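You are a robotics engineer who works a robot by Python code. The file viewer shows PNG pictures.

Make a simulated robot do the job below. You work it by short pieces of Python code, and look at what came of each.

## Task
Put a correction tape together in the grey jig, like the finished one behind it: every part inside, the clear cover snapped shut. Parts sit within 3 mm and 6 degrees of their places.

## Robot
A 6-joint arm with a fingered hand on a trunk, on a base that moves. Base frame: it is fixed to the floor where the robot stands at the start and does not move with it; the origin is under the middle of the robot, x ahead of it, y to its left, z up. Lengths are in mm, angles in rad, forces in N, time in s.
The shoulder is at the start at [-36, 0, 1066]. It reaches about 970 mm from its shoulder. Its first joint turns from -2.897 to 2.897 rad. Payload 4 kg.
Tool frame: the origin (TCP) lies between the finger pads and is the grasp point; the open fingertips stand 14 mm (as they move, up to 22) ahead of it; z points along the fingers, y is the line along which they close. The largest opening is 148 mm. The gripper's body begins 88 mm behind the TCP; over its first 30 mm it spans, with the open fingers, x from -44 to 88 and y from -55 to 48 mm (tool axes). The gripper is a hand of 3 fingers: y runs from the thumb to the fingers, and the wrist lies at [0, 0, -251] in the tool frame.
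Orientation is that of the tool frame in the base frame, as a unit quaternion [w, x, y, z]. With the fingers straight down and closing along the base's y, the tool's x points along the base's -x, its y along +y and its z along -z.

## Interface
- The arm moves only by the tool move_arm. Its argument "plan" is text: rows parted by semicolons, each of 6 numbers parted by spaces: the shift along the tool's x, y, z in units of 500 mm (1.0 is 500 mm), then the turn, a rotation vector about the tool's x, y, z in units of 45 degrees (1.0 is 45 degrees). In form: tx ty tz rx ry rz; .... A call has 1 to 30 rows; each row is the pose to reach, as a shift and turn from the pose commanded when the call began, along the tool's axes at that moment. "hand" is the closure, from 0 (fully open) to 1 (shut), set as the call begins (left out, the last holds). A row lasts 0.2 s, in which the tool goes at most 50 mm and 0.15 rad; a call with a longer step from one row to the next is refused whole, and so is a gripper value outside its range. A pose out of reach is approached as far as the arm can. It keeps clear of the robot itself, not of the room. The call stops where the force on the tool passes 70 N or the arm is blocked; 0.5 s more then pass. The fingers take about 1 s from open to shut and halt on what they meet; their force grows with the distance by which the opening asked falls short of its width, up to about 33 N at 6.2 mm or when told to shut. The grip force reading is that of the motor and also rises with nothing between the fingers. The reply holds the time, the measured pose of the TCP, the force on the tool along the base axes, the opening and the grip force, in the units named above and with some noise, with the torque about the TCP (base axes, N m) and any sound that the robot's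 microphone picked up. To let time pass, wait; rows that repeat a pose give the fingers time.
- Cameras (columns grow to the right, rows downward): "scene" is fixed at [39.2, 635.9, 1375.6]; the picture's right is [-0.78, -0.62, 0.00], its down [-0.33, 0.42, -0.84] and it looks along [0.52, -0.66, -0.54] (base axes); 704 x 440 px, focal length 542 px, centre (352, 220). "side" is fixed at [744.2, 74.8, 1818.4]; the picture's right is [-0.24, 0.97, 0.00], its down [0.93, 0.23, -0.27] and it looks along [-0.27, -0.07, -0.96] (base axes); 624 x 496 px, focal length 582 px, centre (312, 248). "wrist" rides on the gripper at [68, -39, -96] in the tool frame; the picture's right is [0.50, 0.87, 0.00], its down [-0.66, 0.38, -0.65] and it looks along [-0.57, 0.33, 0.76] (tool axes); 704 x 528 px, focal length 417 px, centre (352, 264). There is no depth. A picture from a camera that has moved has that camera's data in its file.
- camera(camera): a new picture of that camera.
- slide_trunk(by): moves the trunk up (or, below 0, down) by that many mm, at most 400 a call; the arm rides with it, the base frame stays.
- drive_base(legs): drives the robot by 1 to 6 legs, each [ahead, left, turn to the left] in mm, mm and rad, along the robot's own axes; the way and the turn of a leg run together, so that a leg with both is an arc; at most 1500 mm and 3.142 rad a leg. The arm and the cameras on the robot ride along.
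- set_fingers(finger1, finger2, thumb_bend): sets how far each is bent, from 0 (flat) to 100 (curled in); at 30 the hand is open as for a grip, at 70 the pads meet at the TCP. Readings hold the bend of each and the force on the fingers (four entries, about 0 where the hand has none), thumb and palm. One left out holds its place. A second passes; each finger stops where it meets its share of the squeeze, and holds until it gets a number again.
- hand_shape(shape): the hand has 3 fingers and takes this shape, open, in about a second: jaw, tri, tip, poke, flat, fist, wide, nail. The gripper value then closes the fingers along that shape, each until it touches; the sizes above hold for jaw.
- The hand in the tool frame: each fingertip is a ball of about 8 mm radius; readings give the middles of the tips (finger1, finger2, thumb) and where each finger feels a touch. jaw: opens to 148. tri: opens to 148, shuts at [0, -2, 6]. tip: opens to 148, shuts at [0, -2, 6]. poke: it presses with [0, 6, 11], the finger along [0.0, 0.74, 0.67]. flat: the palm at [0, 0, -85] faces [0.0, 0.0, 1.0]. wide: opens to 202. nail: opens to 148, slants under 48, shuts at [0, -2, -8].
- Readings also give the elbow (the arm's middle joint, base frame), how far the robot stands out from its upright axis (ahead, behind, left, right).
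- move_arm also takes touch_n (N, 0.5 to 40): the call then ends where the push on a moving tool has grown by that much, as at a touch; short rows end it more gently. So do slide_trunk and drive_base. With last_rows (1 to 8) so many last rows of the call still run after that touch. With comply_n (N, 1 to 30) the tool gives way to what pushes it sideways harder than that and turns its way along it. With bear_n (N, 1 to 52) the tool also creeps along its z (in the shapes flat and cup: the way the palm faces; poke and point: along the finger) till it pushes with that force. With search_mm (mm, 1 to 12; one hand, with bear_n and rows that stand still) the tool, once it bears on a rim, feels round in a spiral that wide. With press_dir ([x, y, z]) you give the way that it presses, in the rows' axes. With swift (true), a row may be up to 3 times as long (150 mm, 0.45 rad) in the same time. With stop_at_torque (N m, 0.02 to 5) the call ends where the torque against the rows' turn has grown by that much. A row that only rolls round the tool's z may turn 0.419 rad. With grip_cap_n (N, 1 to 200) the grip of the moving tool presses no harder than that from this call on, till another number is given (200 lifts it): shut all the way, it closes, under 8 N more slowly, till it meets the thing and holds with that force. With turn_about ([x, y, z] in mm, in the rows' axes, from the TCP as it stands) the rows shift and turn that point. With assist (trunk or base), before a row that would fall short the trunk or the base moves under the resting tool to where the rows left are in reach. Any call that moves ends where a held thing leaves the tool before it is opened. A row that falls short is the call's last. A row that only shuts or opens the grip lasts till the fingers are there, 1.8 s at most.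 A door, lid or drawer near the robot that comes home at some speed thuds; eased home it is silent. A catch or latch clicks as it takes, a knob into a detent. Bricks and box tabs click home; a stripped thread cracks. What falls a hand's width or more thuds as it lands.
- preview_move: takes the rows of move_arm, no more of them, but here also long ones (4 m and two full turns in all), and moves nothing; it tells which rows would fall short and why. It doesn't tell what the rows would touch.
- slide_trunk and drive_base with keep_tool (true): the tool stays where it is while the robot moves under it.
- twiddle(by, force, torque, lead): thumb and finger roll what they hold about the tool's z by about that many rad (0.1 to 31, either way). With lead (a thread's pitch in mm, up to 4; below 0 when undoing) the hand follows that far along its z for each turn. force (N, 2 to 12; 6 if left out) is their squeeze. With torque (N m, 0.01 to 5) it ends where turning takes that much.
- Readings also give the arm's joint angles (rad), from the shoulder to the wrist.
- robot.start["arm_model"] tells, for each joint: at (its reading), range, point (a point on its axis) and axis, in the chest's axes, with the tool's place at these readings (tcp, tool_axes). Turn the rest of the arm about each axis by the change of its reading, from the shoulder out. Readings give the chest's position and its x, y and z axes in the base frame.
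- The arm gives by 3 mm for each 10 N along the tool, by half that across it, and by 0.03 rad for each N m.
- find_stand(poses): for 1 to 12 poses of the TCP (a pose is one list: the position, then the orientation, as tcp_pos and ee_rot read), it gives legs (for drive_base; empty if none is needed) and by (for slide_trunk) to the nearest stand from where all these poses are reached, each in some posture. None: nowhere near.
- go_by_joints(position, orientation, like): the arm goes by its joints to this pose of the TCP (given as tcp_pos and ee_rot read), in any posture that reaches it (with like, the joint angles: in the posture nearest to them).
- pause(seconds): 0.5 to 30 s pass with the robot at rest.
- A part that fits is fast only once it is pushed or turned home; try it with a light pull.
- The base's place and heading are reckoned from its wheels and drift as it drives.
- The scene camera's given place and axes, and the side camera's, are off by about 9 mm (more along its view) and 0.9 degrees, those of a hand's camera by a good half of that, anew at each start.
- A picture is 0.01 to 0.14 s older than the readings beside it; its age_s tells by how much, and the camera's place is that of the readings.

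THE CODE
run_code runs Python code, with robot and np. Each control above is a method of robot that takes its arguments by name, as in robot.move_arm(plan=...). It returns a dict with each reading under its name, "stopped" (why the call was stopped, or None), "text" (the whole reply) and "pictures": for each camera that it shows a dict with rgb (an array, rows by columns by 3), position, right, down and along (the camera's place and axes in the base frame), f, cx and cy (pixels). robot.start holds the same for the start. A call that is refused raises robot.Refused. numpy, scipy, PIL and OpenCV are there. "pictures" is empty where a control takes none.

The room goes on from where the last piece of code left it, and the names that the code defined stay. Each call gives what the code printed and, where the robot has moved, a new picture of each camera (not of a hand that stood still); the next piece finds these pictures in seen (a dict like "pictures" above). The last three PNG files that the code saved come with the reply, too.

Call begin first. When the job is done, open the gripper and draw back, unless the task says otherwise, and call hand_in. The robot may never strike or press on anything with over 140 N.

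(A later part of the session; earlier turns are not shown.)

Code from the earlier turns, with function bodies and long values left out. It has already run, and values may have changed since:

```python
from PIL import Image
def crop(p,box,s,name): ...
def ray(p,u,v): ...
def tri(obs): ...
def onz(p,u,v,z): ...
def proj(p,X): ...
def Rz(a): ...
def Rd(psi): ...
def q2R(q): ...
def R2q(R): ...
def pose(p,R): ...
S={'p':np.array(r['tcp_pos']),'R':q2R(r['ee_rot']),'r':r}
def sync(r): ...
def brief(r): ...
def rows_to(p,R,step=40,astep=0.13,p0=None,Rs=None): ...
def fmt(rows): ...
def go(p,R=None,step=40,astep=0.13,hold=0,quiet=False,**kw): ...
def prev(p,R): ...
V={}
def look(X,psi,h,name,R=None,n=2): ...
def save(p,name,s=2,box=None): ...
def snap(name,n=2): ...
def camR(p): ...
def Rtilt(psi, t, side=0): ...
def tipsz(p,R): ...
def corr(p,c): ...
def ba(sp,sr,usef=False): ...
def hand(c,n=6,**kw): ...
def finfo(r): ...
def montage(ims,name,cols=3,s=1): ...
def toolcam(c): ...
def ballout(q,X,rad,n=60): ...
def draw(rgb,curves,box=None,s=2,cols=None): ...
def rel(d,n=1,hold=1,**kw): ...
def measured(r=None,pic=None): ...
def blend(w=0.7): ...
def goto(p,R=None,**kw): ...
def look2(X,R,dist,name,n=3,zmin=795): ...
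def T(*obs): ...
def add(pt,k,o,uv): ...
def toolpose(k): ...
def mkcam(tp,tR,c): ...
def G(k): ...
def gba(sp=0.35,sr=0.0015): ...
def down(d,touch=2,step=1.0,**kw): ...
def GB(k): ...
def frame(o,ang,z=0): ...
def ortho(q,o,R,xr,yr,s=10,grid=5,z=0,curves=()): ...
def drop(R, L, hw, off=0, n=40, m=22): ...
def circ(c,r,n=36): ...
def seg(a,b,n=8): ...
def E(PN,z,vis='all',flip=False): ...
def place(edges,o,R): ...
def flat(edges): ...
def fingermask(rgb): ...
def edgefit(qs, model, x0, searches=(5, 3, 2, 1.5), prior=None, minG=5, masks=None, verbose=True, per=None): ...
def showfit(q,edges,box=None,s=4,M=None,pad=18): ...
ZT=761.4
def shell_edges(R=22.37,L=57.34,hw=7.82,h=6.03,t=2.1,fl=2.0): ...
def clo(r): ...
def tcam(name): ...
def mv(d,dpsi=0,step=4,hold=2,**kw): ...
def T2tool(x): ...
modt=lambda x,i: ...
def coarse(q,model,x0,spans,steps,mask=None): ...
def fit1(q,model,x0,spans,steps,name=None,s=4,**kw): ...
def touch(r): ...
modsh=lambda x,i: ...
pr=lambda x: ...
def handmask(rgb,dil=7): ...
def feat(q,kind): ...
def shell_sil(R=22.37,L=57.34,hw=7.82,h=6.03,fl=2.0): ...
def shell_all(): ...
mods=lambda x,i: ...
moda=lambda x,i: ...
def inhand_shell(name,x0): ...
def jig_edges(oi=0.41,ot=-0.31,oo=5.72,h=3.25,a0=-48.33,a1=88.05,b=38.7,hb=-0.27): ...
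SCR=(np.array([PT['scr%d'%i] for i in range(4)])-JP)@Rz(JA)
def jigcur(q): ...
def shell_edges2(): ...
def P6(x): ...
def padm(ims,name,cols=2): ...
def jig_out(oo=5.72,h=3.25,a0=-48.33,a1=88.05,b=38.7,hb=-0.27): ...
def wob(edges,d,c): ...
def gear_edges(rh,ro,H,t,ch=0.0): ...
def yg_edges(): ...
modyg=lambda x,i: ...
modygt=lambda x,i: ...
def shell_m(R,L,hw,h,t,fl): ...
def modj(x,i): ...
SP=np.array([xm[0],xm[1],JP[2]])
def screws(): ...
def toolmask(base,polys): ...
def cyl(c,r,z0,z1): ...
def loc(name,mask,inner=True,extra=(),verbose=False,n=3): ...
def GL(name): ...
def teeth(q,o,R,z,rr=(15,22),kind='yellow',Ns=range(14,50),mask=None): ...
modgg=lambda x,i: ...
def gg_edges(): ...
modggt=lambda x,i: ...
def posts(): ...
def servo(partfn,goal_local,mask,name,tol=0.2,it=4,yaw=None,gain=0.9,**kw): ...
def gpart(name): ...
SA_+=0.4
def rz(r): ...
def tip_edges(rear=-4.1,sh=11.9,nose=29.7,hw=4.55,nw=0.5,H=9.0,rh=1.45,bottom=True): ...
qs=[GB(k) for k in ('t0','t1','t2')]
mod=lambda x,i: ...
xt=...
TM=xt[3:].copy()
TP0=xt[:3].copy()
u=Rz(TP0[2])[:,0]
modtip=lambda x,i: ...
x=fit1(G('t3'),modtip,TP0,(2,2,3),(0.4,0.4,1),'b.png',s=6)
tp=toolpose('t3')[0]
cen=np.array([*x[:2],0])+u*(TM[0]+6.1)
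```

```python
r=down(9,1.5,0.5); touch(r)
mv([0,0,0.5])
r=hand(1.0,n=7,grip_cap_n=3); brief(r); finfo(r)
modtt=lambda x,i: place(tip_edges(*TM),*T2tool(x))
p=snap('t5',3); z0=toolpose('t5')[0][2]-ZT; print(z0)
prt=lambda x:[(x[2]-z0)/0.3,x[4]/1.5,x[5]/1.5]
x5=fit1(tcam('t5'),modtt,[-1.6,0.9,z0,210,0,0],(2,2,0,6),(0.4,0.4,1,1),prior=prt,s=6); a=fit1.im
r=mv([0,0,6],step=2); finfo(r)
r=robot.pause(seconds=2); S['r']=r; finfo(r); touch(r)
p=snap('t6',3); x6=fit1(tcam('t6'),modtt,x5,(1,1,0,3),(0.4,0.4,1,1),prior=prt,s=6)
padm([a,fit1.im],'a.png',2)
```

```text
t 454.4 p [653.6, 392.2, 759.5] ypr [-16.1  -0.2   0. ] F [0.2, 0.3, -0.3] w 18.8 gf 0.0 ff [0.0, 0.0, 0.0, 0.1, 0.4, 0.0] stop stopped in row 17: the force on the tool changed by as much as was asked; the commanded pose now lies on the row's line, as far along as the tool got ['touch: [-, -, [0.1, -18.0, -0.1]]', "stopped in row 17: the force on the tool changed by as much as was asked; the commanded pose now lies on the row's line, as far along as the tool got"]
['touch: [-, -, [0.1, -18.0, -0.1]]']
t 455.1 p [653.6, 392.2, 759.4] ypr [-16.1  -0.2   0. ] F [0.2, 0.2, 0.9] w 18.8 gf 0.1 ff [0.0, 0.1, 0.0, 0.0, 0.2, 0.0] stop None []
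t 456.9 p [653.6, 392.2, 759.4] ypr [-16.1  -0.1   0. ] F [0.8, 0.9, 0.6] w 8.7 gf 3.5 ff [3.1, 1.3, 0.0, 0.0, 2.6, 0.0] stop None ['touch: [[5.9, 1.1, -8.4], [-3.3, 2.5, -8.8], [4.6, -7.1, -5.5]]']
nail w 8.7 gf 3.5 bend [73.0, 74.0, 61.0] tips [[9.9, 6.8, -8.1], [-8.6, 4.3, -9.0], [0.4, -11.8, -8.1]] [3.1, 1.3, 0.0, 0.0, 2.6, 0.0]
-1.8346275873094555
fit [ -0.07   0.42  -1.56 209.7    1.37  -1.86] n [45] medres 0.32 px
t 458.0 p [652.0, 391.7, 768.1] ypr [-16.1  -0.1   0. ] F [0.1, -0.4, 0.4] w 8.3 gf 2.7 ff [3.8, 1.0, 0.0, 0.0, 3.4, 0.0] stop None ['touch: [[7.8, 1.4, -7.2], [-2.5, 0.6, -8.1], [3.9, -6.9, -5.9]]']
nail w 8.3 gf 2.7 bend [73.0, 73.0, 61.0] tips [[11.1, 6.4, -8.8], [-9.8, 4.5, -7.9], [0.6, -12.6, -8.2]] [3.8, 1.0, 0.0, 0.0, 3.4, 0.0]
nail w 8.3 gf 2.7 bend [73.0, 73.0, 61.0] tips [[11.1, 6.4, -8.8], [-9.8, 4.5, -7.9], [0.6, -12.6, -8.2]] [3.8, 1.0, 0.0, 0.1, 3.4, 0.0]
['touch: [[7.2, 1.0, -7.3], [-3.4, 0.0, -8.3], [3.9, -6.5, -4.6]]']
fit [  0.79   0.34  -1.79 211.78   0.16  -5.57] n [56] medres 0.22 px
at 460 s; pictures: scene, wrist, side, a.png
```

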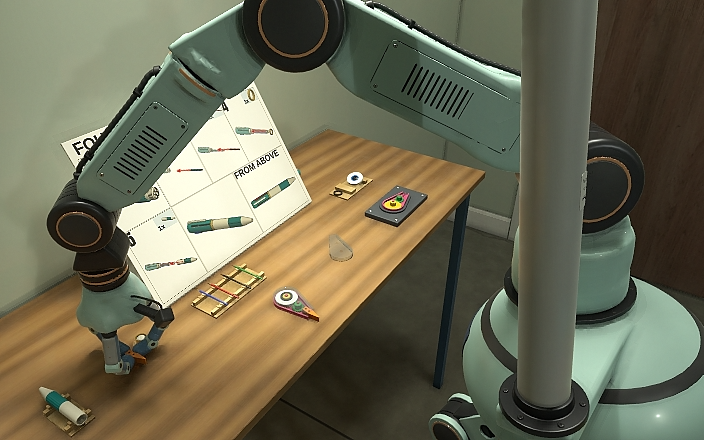

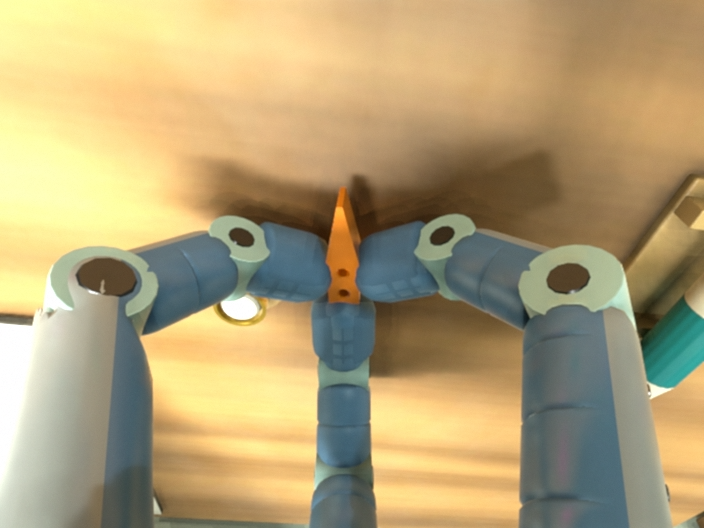

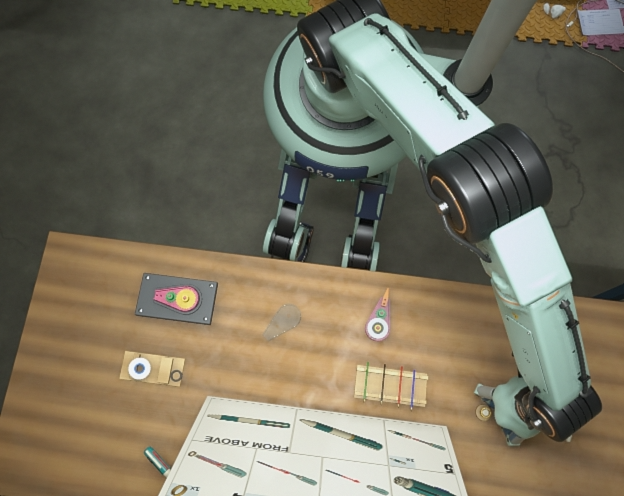

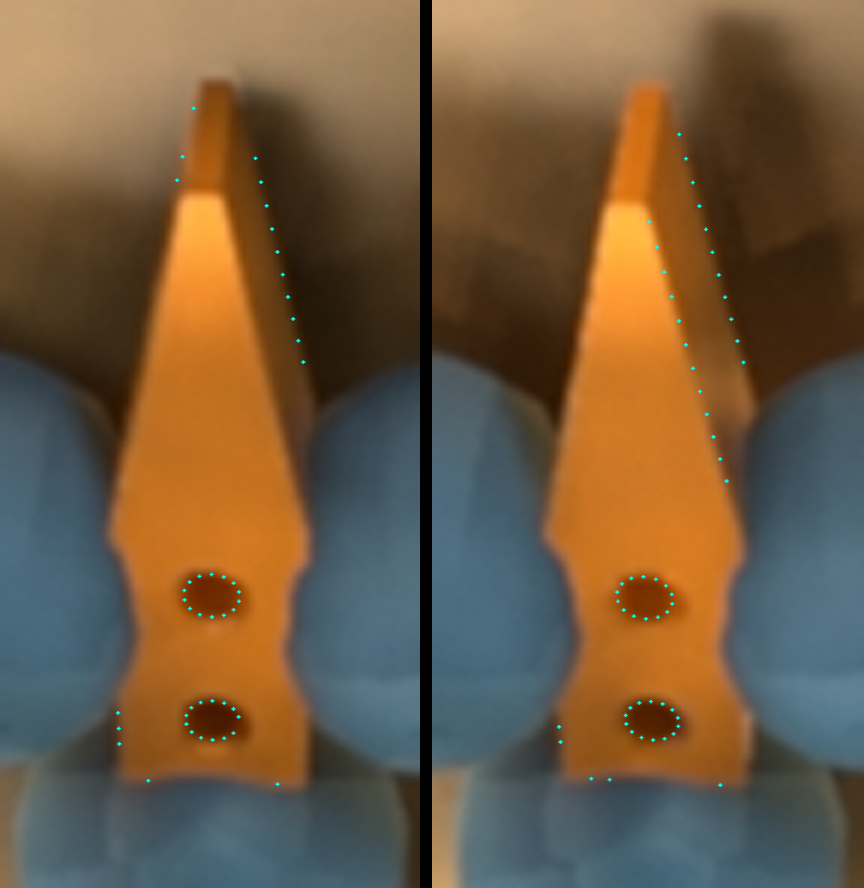

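```python
mv([0,0,30],step=6,hold=0)
go([590,250,822],Rd(-16),step=25,quiet=True); finfo(S['r'])
go([600,-380,822],Rd(-12),step=30); finfo(S['r']); blend(0.9)
goto([610,-385,772],Rd(-12),step=10)
p=snap('t7',3); x7=fit1(tcam('t7'),modtt,x6,(1,1,0,3),(0.4,0.4,1,1),prior=prt,s=6); a=fit1.im
r=down(14,1.2,0.6); touch(r)
mv([0,0,0.4])
r=hand(clo(14),n=3); r=hand(clo(20),n=3); finfo(r)
mv([0,0,25],step=5)
tp=S['p']; snap('t8',3); x=fit1(G('t8'),modtip,[tp[0],tp[1],198],(3,3,8),(0.4,0.4,1),s=6); padm([a,fit1.im],'a.png')
```

```text
t 461.5 p [652.8, 393.2, 797.2] ypr [-16.1  -0.2   0. ] F [-0.6, 0.5, 0.0] w 8.3 gf 2.8 ff [3.8, 1.0, 0.0, 0.0, 3.5, 0.0] stop None ['touch: [[8.4, 0.5, -7.5], [-3.0, 1.2, -8.3], [4.0, -8.1, -7.5]]']
nail w 8.3 gf 2.9 bend [73.0, 73.0, 61.0] tips [[11.1, 6.4, -8.8], [-9.8, 4.5, -7.9], [0.6, -12.6, -8.2]] [3.7, 0.9, 0.1, 0.1, 3.4, 0.0]
t 468.1 p [599.1, -380.1, 823.3] ypr [-11.7  -0.2  -0.1] F [-0.4, -0.1, -0.4] w 8.3 gf 2.7 ff [3.6, 0.8, 0.0, 0.0, 3.3, 0.0] stop None ['touch: [[8.2, 1.0, -8.2], [-2.7, 0.9, -7.7], [3.8, -7.1, -6.9]]']
nail w 8.3 gf 2.7 bend [73.0, 74.0, 61.0] tips [[11.1, 6.4, -8.8], [-9.8, 4.5, -7.9], [0.6, -12.6, -8.2]] [3.6, 0.8, 0.0, 0.0, 3.3, 0.0]
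t 470.4 p [610.4, -386.0, 771.1] ypr [-12.2  -0.1   0. ] F [0.3, -0.2, 0.4] w 8.3 gf 3.2 ff [3.4, 0.8, 0.1, 0.0, 3.3, 0.0] stop None ['touch: [[8.5, 0.8, -7.5], [-2.6, 0.1, -7.4], [4.3, -6.6, -7.1]]']
fit [  1.     0.19  -1.83 211.61  -0.55  -5.77] n [61] medres 0.14 px
t 475.7 p [610.8, -384.2, 759.7] ypr [-12.2  -0.1   0. ] F [1.1, -0.5, -0.3] w 8.3 gf 3.3 ff [3.7, 0.8, 0.1, 0.0, 3.7, 0.0] stop stopped in row 24: the force on the tool changed by as much as was asked; the commanded pose now lies on the row's line, as far along as the tool got ['touch: [[7.9, 1.2, -8.1], [-2.3, 0.9, -7.7], [2.3, -6.7, -6.7]]', "stopped in row 24: the force on the tool changed by as much as was asked; the commanded pose now lies on the row's line, as far along as the tool got"]
['touch: [[7.9, 1.2, -8.1], [-2.3, 0.9, -7.7], [2.3, -6.7, -6.7]]']
t 476.4 p [610.8, -384.2, 759.7] ypr [-12.2  -0.1   0. ] F [-0.7, -0.1, 0.1] w 8.3 gf 3.3 ff [3.7, 0.8, 0.0, 0.0, 3.8, 0.0] stop None ['touch: [[7.8, 1.2, -7.8], [-2.9, 0.9, -8.1], [2.9, -6.8, -6.3]]']
nail w 24.3 gf 0.0 bend [69.0, 69.0, 56.0] tips [[17.7, 9.5, -8.5], [-17.3, 10.2, -7.1], [0.0, -20.2, -7.7]] [0.0, 0.0, 0.1, 0.1, 0.2, 0.1]
t 479.8 p [611.1, -385.1, 784.5] ypr [-12.2  -0.1   0. ] F [-0.5, -0.7, -0.3] w 24.2 gf 0.1 ff [0.0, 0.0, 0.0, 0.1, 0.0, 0.1] stop None []
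fit [ 608.91 -384.59  195.62] n [64] medres 0.39 px
at 480 s; pictures: scene, wrist, side, a.png
```

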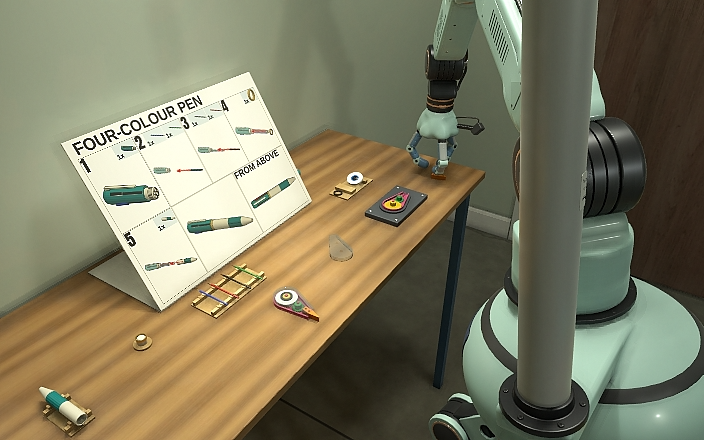

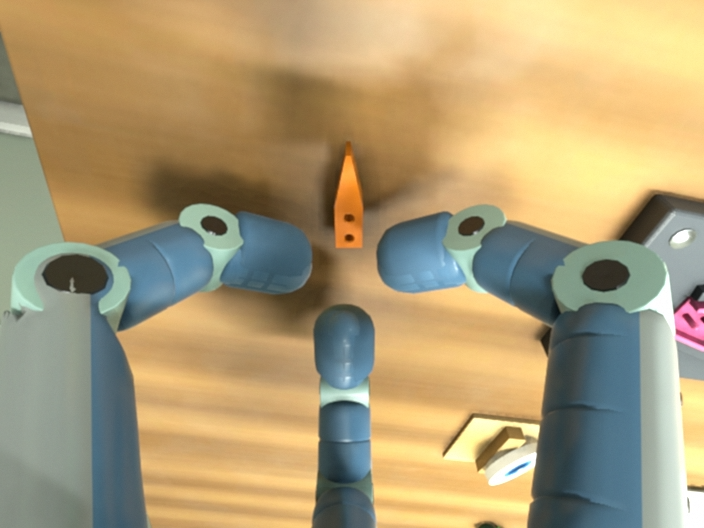

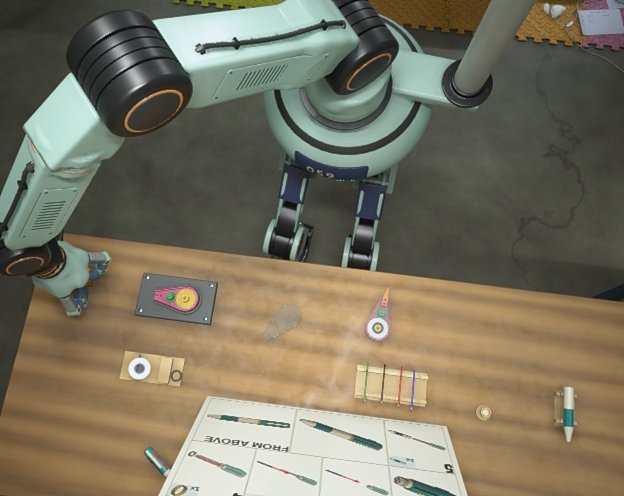

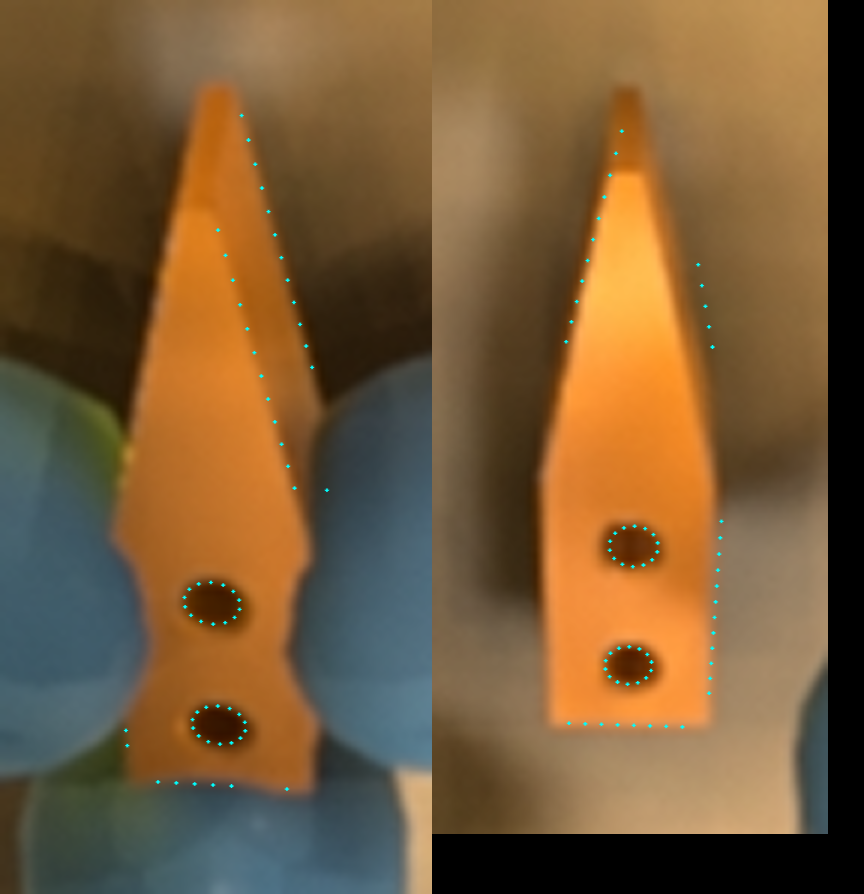

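```python
def tip_edges(rear=-4.2,sh=12.2,nose=29.9,hw=4.6,nw=0.9,H=8.9,rh=1.45):
    pts=[(rear,-hw),(sh,-hw),(nose,-nw),(nose,nw),(sh,hw),(rear,hw)]; ed=[]
    for k,n in ((0,14),(1,14),(2,2),(3,14),(4,14),(5,8)):
        sg=seg(pts[k],pts[(k+1)%6],n); ed.append(E(sg,H,'all')); ed.append(E(sg,0,'front'))
    return ed+[E(circ((0,0),rh,14),H),E(circ((8,0),rh,14),H)]
TM=np.array([-4.2,12.2,29.9,4.6,0.9,8.9,1.45])
x=fit1(G('t8'),modtip,[608.9,-384.6,197],(1,1,3),(0.25,0.25,0.5),s=6); a=fit1.im
TP1=x.copy(); u=Rz(x[2])[:,0]; cen=np.array([*x[:2],0])+u*(12.6-4.2+6.05)
hand(clo(27),n=3)
goto([cen[0],cen[1],783],Rd(x[2]+90),step=10)
snap('t9',3); x=fit1(G('t9'),modtip,TP1,(2,2,3),(0.25,0.25,0.5),s=6); padm([a,fit1.im],'a.png')
```

```text
fit [ 608.94 -384.49  198.15] n [96] medres 0.29 px
t 483.3 p [594.9, -389.3, 783.6] ypr [-71.8   0.1  -0.2] F [0.0, 0.8, -0.6] w 37.0 gf 0.1 ff [0.0, 0.0, 0.1, 0.0, 0.0, 0.0] stop None []
fit [ 608.42 -384.25  198.27] n [122] medres 0.40 px
at 483 s; pictures: scene, wrist, side, a.png
```

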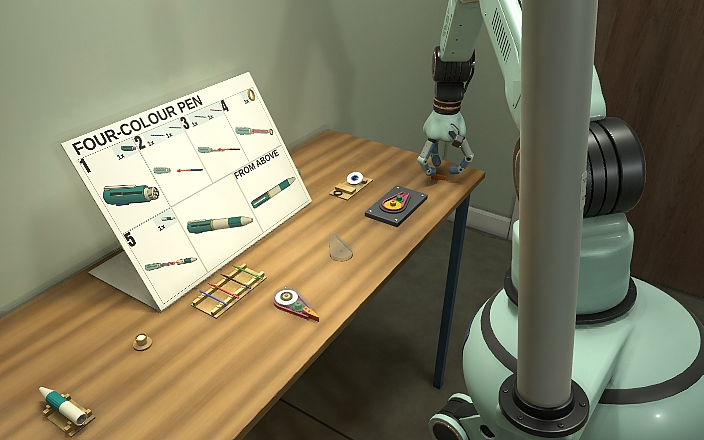

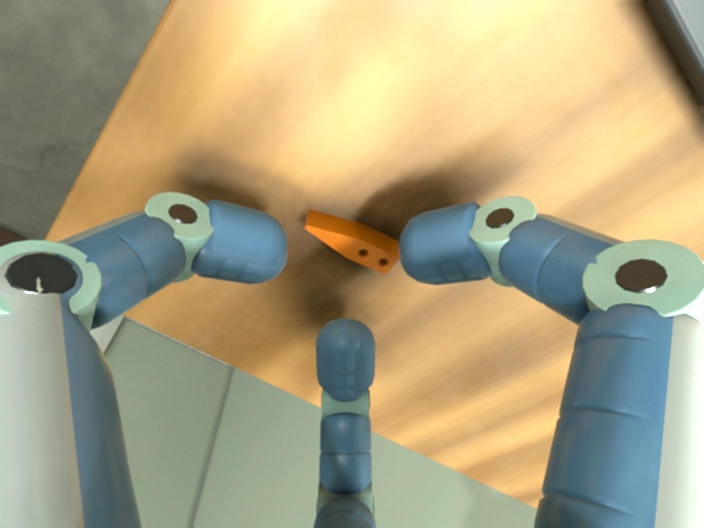

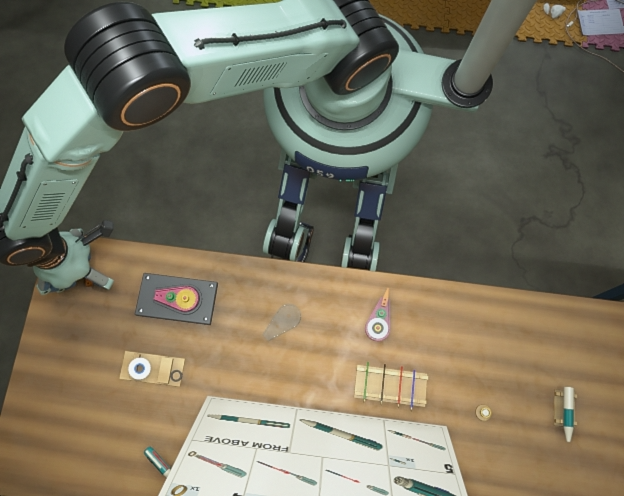

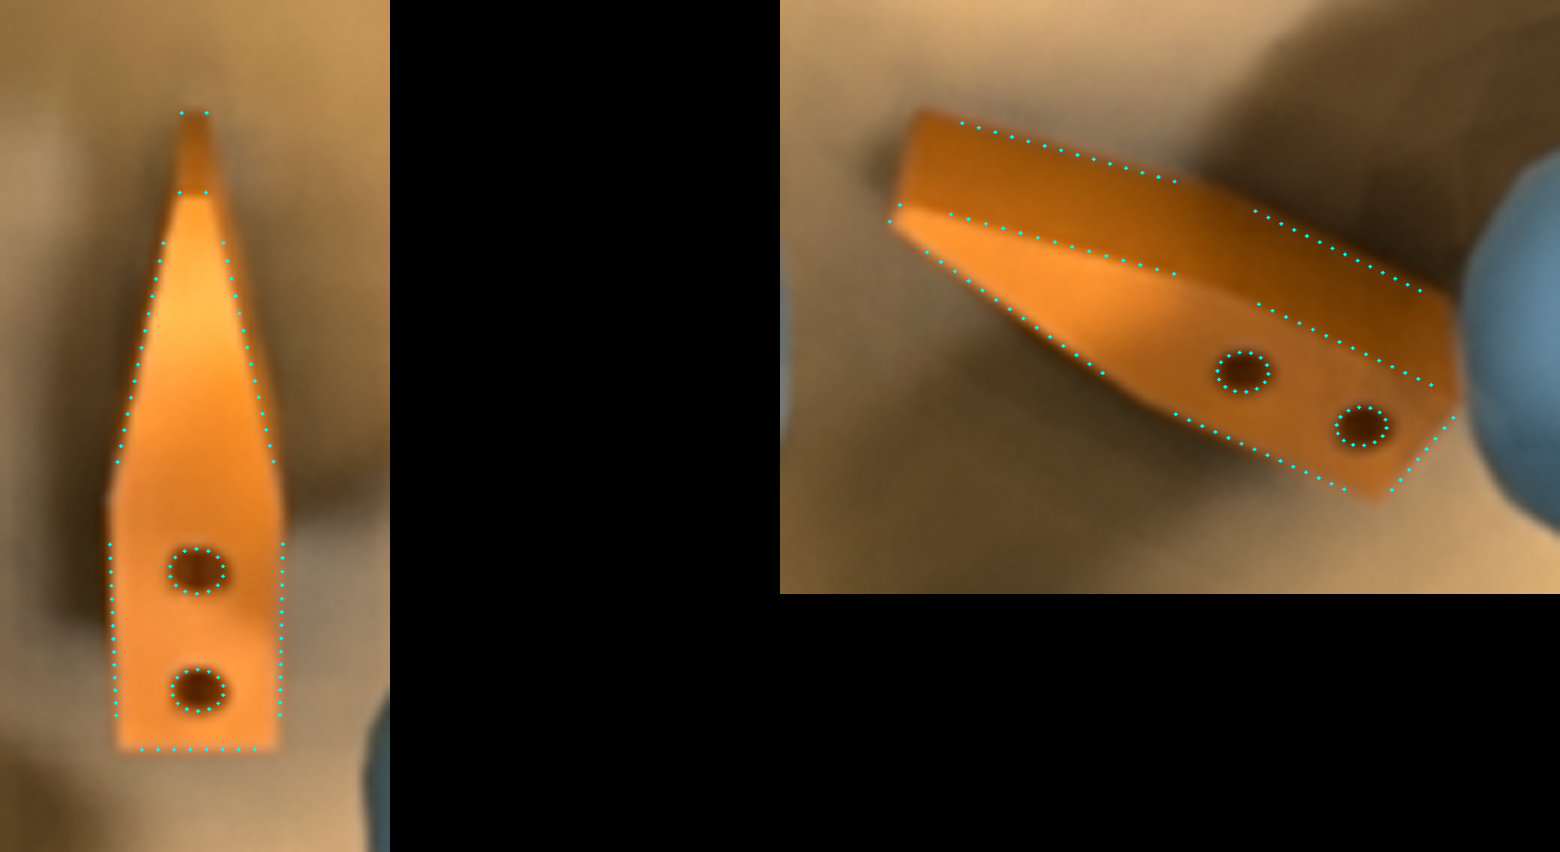

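```python
tp=toolpose('t9')[0]; S['p']=tp.copy(); u=Rz(x[2])[:,0]; cen=np.array([*x[:2],0])+u*(12.0-4.2+6.05)
mv([cen[0]-tp[0],cen[1]-tp[1],-17],step=4,hold=0)
r=down(9,1.5,0.5); touch(r)
mv([0,0,1.6])
for i in range(6):
    r=robot.set_fingers(finger1=86,finger2=86); S['r']=r; print(r['time_s'],r['tcp_pos'],r['fingertips'],r['finger forces'],r['ft_force']); touch(r)
    if min(r['finger forces'][:2])>0.8 and rz(r)[0][0]<15: break
p=snap('t10',3); z0=toolpose('t10')[0][2]-ZT; print(z0)
x10=fit1(tcam('t10'),modtt,[0,13.85,z0,-90,0,0],(2,2,0,6),(0.4,0.4,1,1),prior=prt,s=6)
Image.fromarray(showfit(tcam('t10'),modtt(x10,0),s=6,pad=30)).save('a.png')
```

```text
t 484.7 p [596.0, -389.6, 766.1] ypr [-71.7  -0.   -0.3] F [-0.2, 0.3, -0.1] w 37.0 gf 0.0 ff [0.1, 0.0, 0.0, 0.0, 0.0, 0.1] stop None []
t 488.3 p [596.0, -390.0, 759.2] ypr [-71.7   0.1  -0.2] F [0.4, 0.8, 1.3] w 37.9 gf 0.1 ff [1.3, 0.0, 0.1, 0.0, 0.1, 0.0] stop stopped in row 15: the force on the tool changed by as much as was asked; the commanded pose now lies on the row's line, as far along as the tool got ['touch: [[19.6, 10.7, 0.7], -, -]', "stopped in row 15: the force on the tool changed by as much as was asked; the commanded pose now lies on the row's line, as far along as the tool got"]
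['touch: [[19.6, 10.7, 0.7], -, -]']
t 489.0 p [596.4, -389.2, 761.8] ypr [-71.7   0.1  -0.2] F [-0.3, 0.3, 0.6] w 38.4 gf 0.1 ff [0.1, 0.0, 0.1, 0.1, 0.0, 0.0] stop None []
489.9 [596.5, -389.2, 761.8] [[22.6, 13.4, -8.3], [-22.0, 12.1, -9.2], [-0.4, -27.6, -8.8]] [0.1, 0.1, 0.0, 0.0, 0.0, 0.0] [-0.6, 0.0, -0.2]
[]
490.8 [596.5, -389.2, 761.8] [[20.5, 11.9, -7.9], [-19.7, 11.8, -8.8], [-0.4, -27.6, -8.8]] [0.1, 0.0, 0.0, 0.0, 0.1, 0.1] [0.3, 0.3, 0.0]
[]
492.1 [596.5, -389.2, 761.8] [[16.4, 10.1, -8.7], [-17.4, 8.7, -9.4], [-0.4, -27.6, -8.8]] [0.0, 0.0, 0.0, 0.1, 0.0, 0.0] [0.0, -0.2, 0.2]
[]
493.4 [596.5, -389.2, 761.8] [[14.1, 8.5, -9.2], [-13.7, 8.1, -8.9], [-0.4, -27.6, -8.8]] [0.1, 0.0, 0.0, 0.0, 0.0, 0.0] [0.0, 0.3, -0.1]
[]
494.7 [596.5, -389.2, 761.9] [[11.7, 6.6, -8.4], [-10.7, 6.9, -9.1], [-0.4, -27.6, -8.8]] [1.2, 1.2, 0.0, 0.0, 0.1, 0.0] [0.3, 0.2, 0.6]
['touch: [[4.9, 7.1, -6.1], [-4.1, 7.7, -5.4], -]']
-0.33248947466609025
fit [  1.06  12.97  -0.65 -89.08  -1.01  -2.89] n [93] medres 0.28 px
at 495 s; pictures: scene, wrist, side, a.png
```

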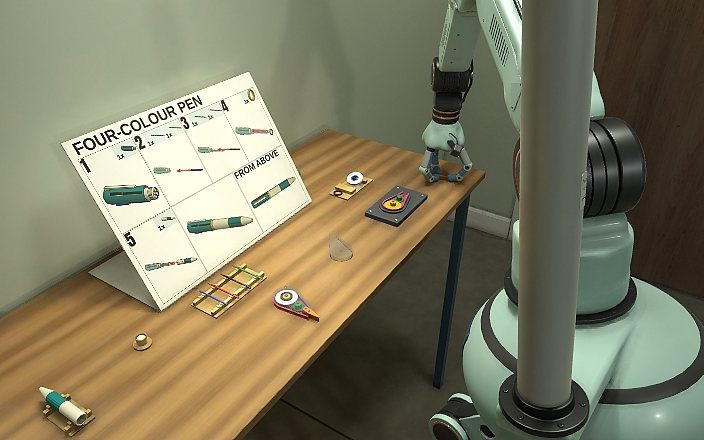

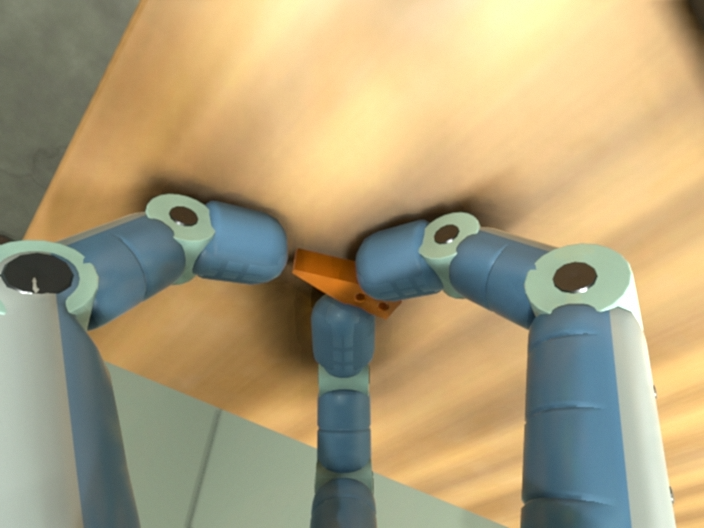

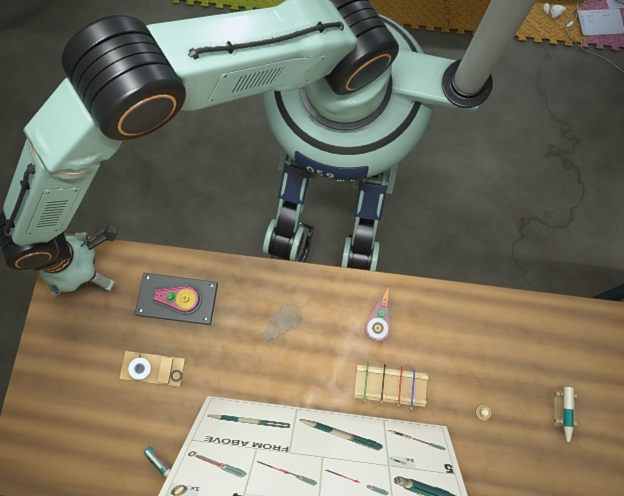

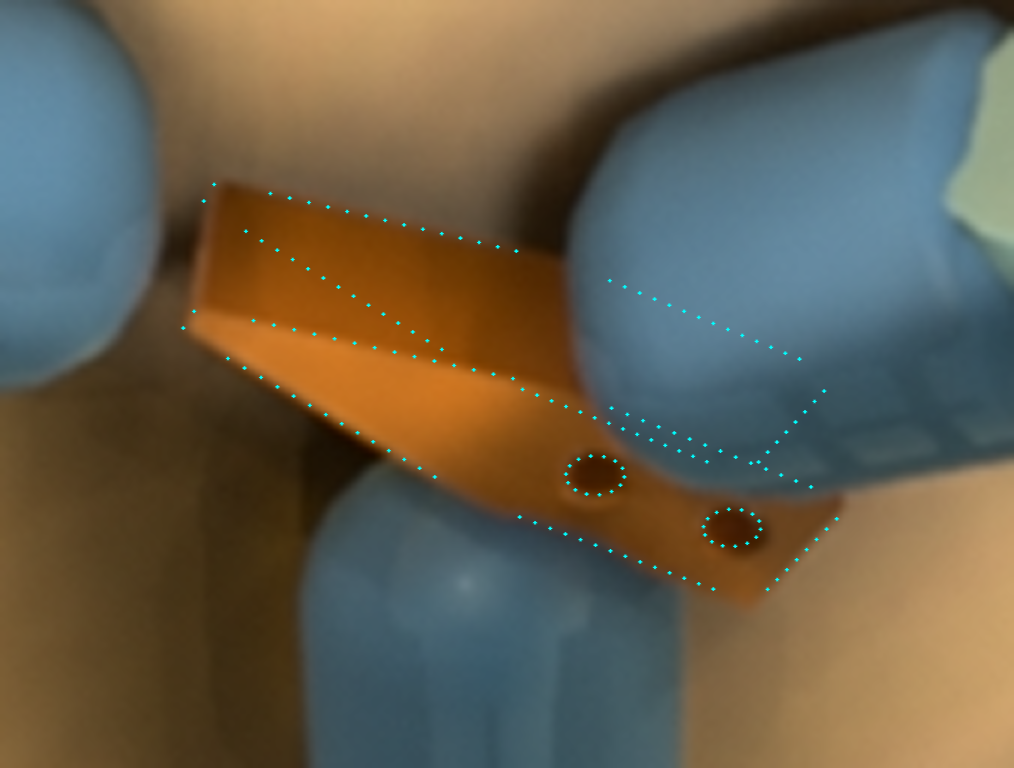

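```python
r=robot.pause(seconds=1); S['r']=r; finfo(r); touch(r)
r=mv([0,0,6],step=2); finfo(r)
xx=x10
for i in range(3):
    p=snap('t11',3); xx=fit1(tcam('t11'),modtt,xx,(1,1,0,2),(0.25,0.25,1,0.5),prior=prt,s=6)
    r=robot.pause(seconds=1.5); S['r']=r; finfo(r); touch(r)
Image.fromarray(showfit(tcam('t11'),modtt(xx,0),s=6,pad=30)).save('a.png')
```

```text
fingers w 21.0 gf 2.0 bend [72.0, 72.0, 52.0] tips [[12.6, 7.2, -7.6], [-11.1, 7.5, -8.0], [-0.4, -27.6, -8.8]] [1.7, 1.7, 0.0, 0.0, 0.0, 0.1]
['touch: [[5.1, 8.4, -4.8], [-3.5, 7.2, -4.7], -]']
t 496.7 p [596.2, -389.2, 767.0] ypr [-71.7  -0.   -0.3] F [-0.1, 0.1, 0.0] w 20.9 gf 1.4 ff [1.3, 1.4, 0.0, 0.0, 0.0, 0.1] stop None ['touch: [[5.4, 6.1, -7.3], [-3.5, 6.7, -6.9], -]']
fingers w 20.9 gf 1.4 bend [72.0, 72.0, 52.0] tips [[11.3, 6.5, -7.0], [-11.1, 7.5, -8.0], [-0.4, -27.6, -8.8]] [1.3, 1.4, 0.0, 0.0, 0.0, 0.1]
fit [  1.68  13.22  -0.19 -89.51  -0.85  -4.19] n [96] medres 0.29 px
fingers w 20.9 gf 1.6 bend [72.0, 72.0, 52.0] tips [[11.3, 6.5, -7.0], [-11.1, 7.5, -8.0], [-0.4, -27.6, -8.8]] [1.5, 1.4, 0.1, 0.1, 0.0, 0.0]
['touch: [[4.8, 7.3, -7.2], [-3.8, 7.2, -7.1], -]']
fit [  1.73  13.2   -0.22 -89.42  -0.87  -4.11] n [94] medres 0.23 px
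fingers w 20.9 gf 1.3 bend [72.0, 72.0, 52.0] tips [[11.3, 6.5, -7.0], [-11.1, 7.5, -8.0], [-0.4, -27.6, -8.8]] [1.4, 1.4, 0.0, 0.0, 0.0, 0.1]
['touch: [[5.5, 7.1, -7.1], [-3.7, 6.6, -7.3], -]']
fit [  1.65  13.26  -0.16 -89.43  -0.75  -4.09] n [94] medres 0.27 px
fingers w 20.9 gf 1.4 bend [72.0, 72.0, 52.0] tips [[11.3, 6.5, -7.0], [-11.1, 7.5, -8.0], [-0.4, -27.6, -8.8]] [1.4, 1.4, 0.0, 0.1, 0.1, 0.1]
['touch: [[5.3, 7.0, -6.7], [-4.1, 8.2, -6.7], -]']
at 501 s; pictures: scene, wrist, side, a.png
```

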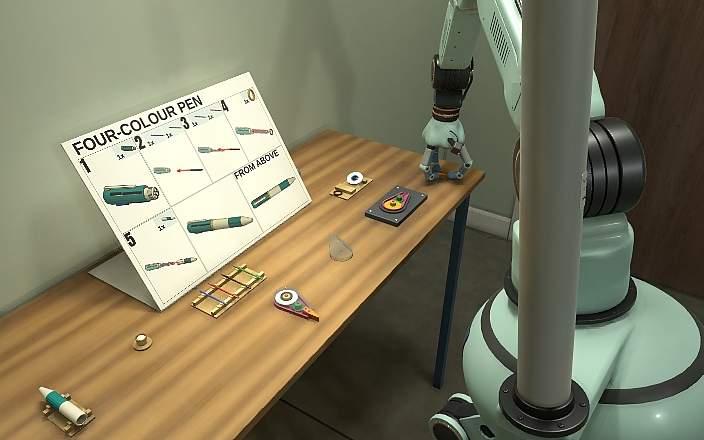

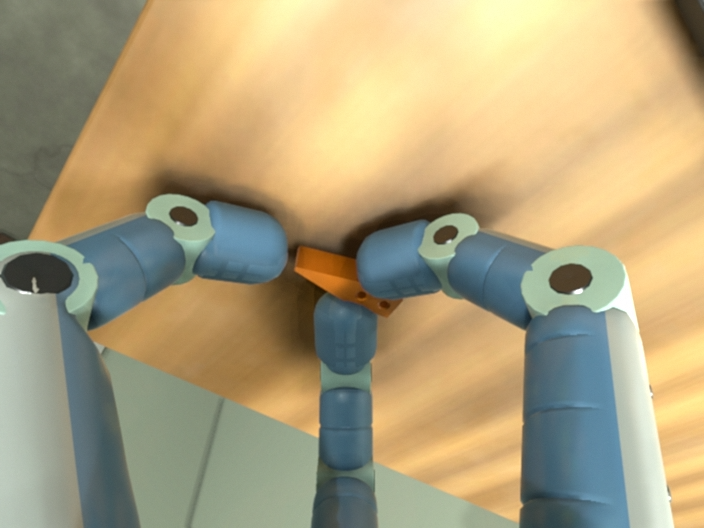

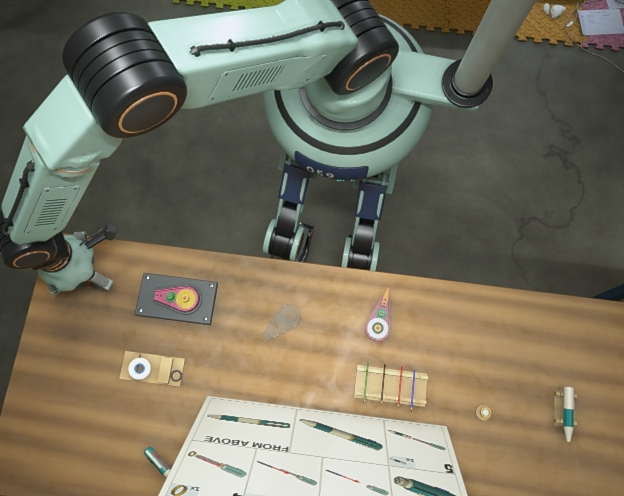

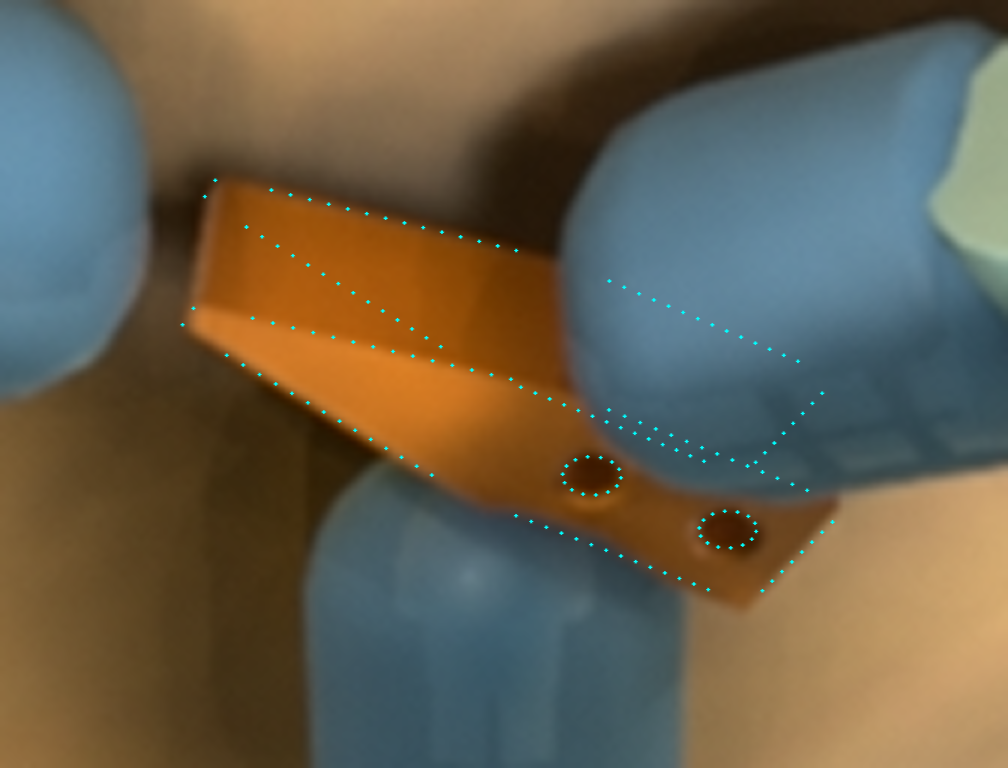

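```python
tp,tR=toolpose('t9'); o=tR.T@(np.array([*x[:2],ZT])-tp)
xb=edgefit([tcam('t9')],modtt,[*o,-90,0,0],searches=(2,1.5),prior=lambda y:[(y[2]-o[2])/0.3,y[4]/1.5,y[5]/1.5]); print('flat check',o)
XT=xx.copy()
mv([0,0,25],step=6,hold=0); snap('t12',2); mv([0,0,20],step=8,hold=0)
Rp=Rd(SA_-XT[3]); P3=SP+Rz(SA_)@[45.85,0,0]
goto(P3+[0,0,32]-Rp@XT[:3],Rp,step=12,astep=0.08); finfo(S['r']); print(S['r']['joint angles'])
snap('t13',4); XT=fit1(tcam('t13'),modtt,XT,(1,1,0,2),(0.25,0.25,1,0.5),prior=prt,s=6)
def tipbox(x,m=1.5):
    o,R=T2tool(x); pts=np.array([(a,b,c) for a,b in [(-4.2-m,-4.6-m),(12.2,-4.6-m),(30+m,-1-m),(30+m,1+m),(12.2,4.6+m),(-4.2-m,4.6+m)] for c in (-m,8.9+m)]); return o+pts@R.T
MK=toolmask(handmask(V['t12']['rgb']),[tipbox(XT)]); MK[300:,:110]=1; MK[300:,520:]=1
tp,tR=loc('t13',MK,verbose=True,n=0,inner=False); print(Rz(SA_).T@(tp+tR@XT[:3]-loc.S[0]))
def pins(): return [E(circ((c,0),r,12),z) for c in (45.85,53.85) for r,z in ((1.2,2.3),(0.8,8.3))]
b=showfit(GL('t13'),place(pins(),loc.S[0],Rz(loc.S[1])),s=8,pad=30)
padm([loc.im,b],'a.png')
```

```text
fit [  0.7   14.61  21.22 -90.54  -1.08  -2.41] n [122] medres 0.12 px
flat check [ 0.05 15.01 21.6 ]
t 502.6 p [594.9, -390.0, 793.5] ypr [-71.7   0.1  -0.2] F [1.0, -0.8, 0.1] w 20.9 gf 1.1 ff [1.4, 1.4, 0.0, 0.0, 0.1, 0.1] stop None ['touch: [[5.3, 7.2, -7.3], [-4.9, 7.0, -6.2], -]']
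t 503.5 p [596.8, -389.4, 812.4] ypr [-71.7  -0.   -0.3] F [0.1, 0.5, -0.1] w 20.9 gf 1.1 ff [1.4, 1.4, 0.0, 0.1, 0.1, 0.1] stop None ['touch: [[5.5, 6.6, -7.1], [-4.2, 7.1, -6.4], -]']
t 508.1 p [604.1, -257.1, 804.8] ypr [ 6.  -0.1  0.1] F [-0.3, 0.0, 0.0] w 20.9 gf 1.4 ff [1.4, 1.4, 0.0, 0.1, 0.1, 0.1] stop None ['touch: [[4.5, 7.0, -6.3], [-4.2, 7.4, -6.6], -]']
fingers w 20.9 gf 1.4 bend [72.0, 72.0, 52.0] tips [[11.3, 6.5, -7.0], [-11.1, 7.5, -8.0], [-0.4, -27.6, -8.8]] [1.4, 1.4, 0.0, 0.1, 0.1, 0.1]
[0.578, 0.538, 0.0, 1.922, 0.187, 0.545, -2.403]
fit [  1.58  13.35  -0.18 -89.81  -0.45  -4.31] n [96] medres 0.29 px
fit [-0.36  0.1   0.09  0.03  0.   -0.04  0.13  0.09 -0.07] n [95] medres 0.11 px
[45.12  0.16 31.52]
at 508 s; pictures: scene, wrist, side, a.png
```

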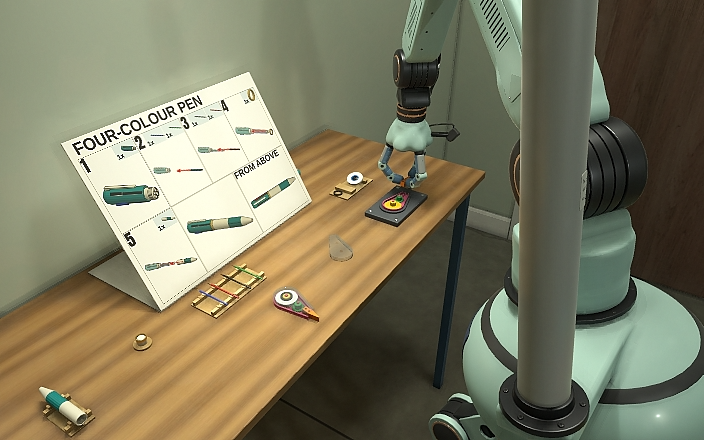

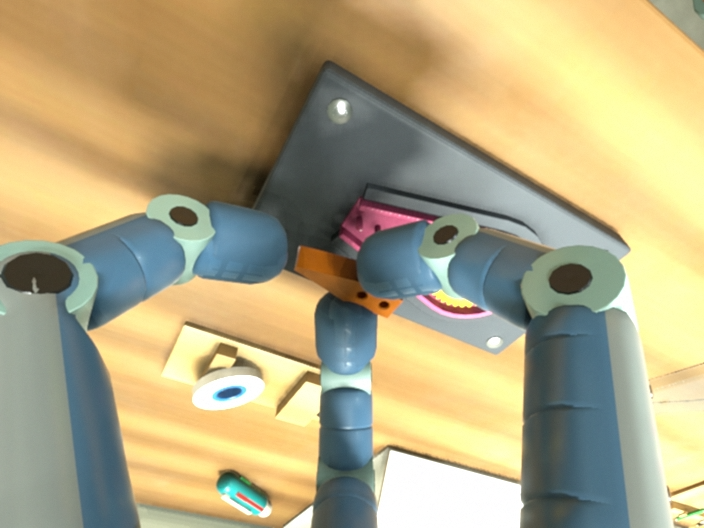

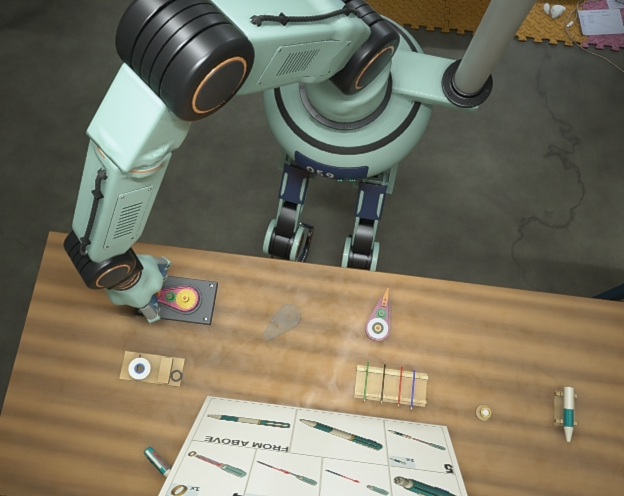

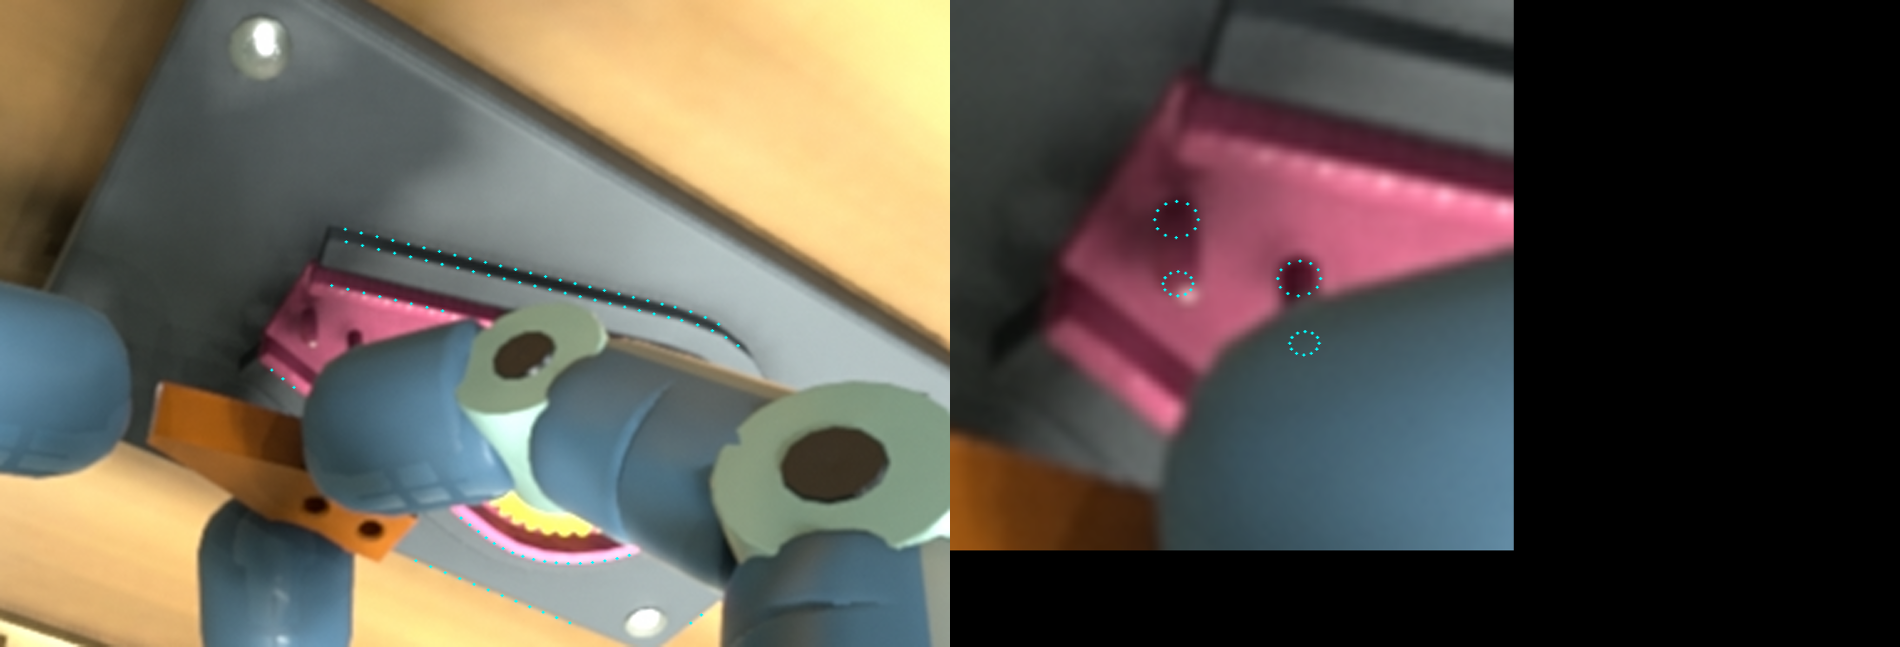

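```python
_jig_out0=jig_out
def jig_out(*a): return _jig_out0(*a)+[E(circ(s_[:2],3.65,24),0.1,'front') for s_ in SCR]
st={'x':XT.copy()}
def tpart(name):
    st['x']=edgefit([tcam(name)],modtt,st['x'],searches=(3,2,1.5),prior=lambda x:[(x[2]+0.1)/0.03,x[4]/1.5,x[5]/1.5],verbose=False)
    x=st['x'].copy(); x[0]-=0.45; x[1]+=0.1; x[3]+=0.5; return x
e=servo(tpart,[45.85,0,10.5],MK,'t14',inner=False,it=7,tol=0.22,gain=0.7,yaw=lambda x:x[3]); print(st['x'])
Image.fromarray(loc.im).save('a.png')
```

```text
part [ 1.07 13.5  -0.1 ] err [ -0.56  -0.86 -21.07] dpsi -0.61 tilt [-0.1   0.08]
  part [ 1.05 13.6  -0.11] err [ 0.26 -0.59  0.37] dpsi 0.11 tilt [-0.15  0.  ]
  part [ 1.05 13.58 -0.11] err [ 0.46 -0.6   0.29] dpsi 0.15 tilt [-0.16  0.01]
  part [ 1.09 13.54 -0.11] err [ 0.46 -0.56 -0.68] dpsi 0.24 tilt [-0.19  0.06]
  part [ 1.08 13.57 -0.11] err [-0.16  0.01  0.57] dpsi -0.59 tilt [-0.47  0.01]
[  1.53  13.47  -0.11 -89.61  -0.13  -4.46]
at 512 s; pictures: scene, wrist, side, a.png
```

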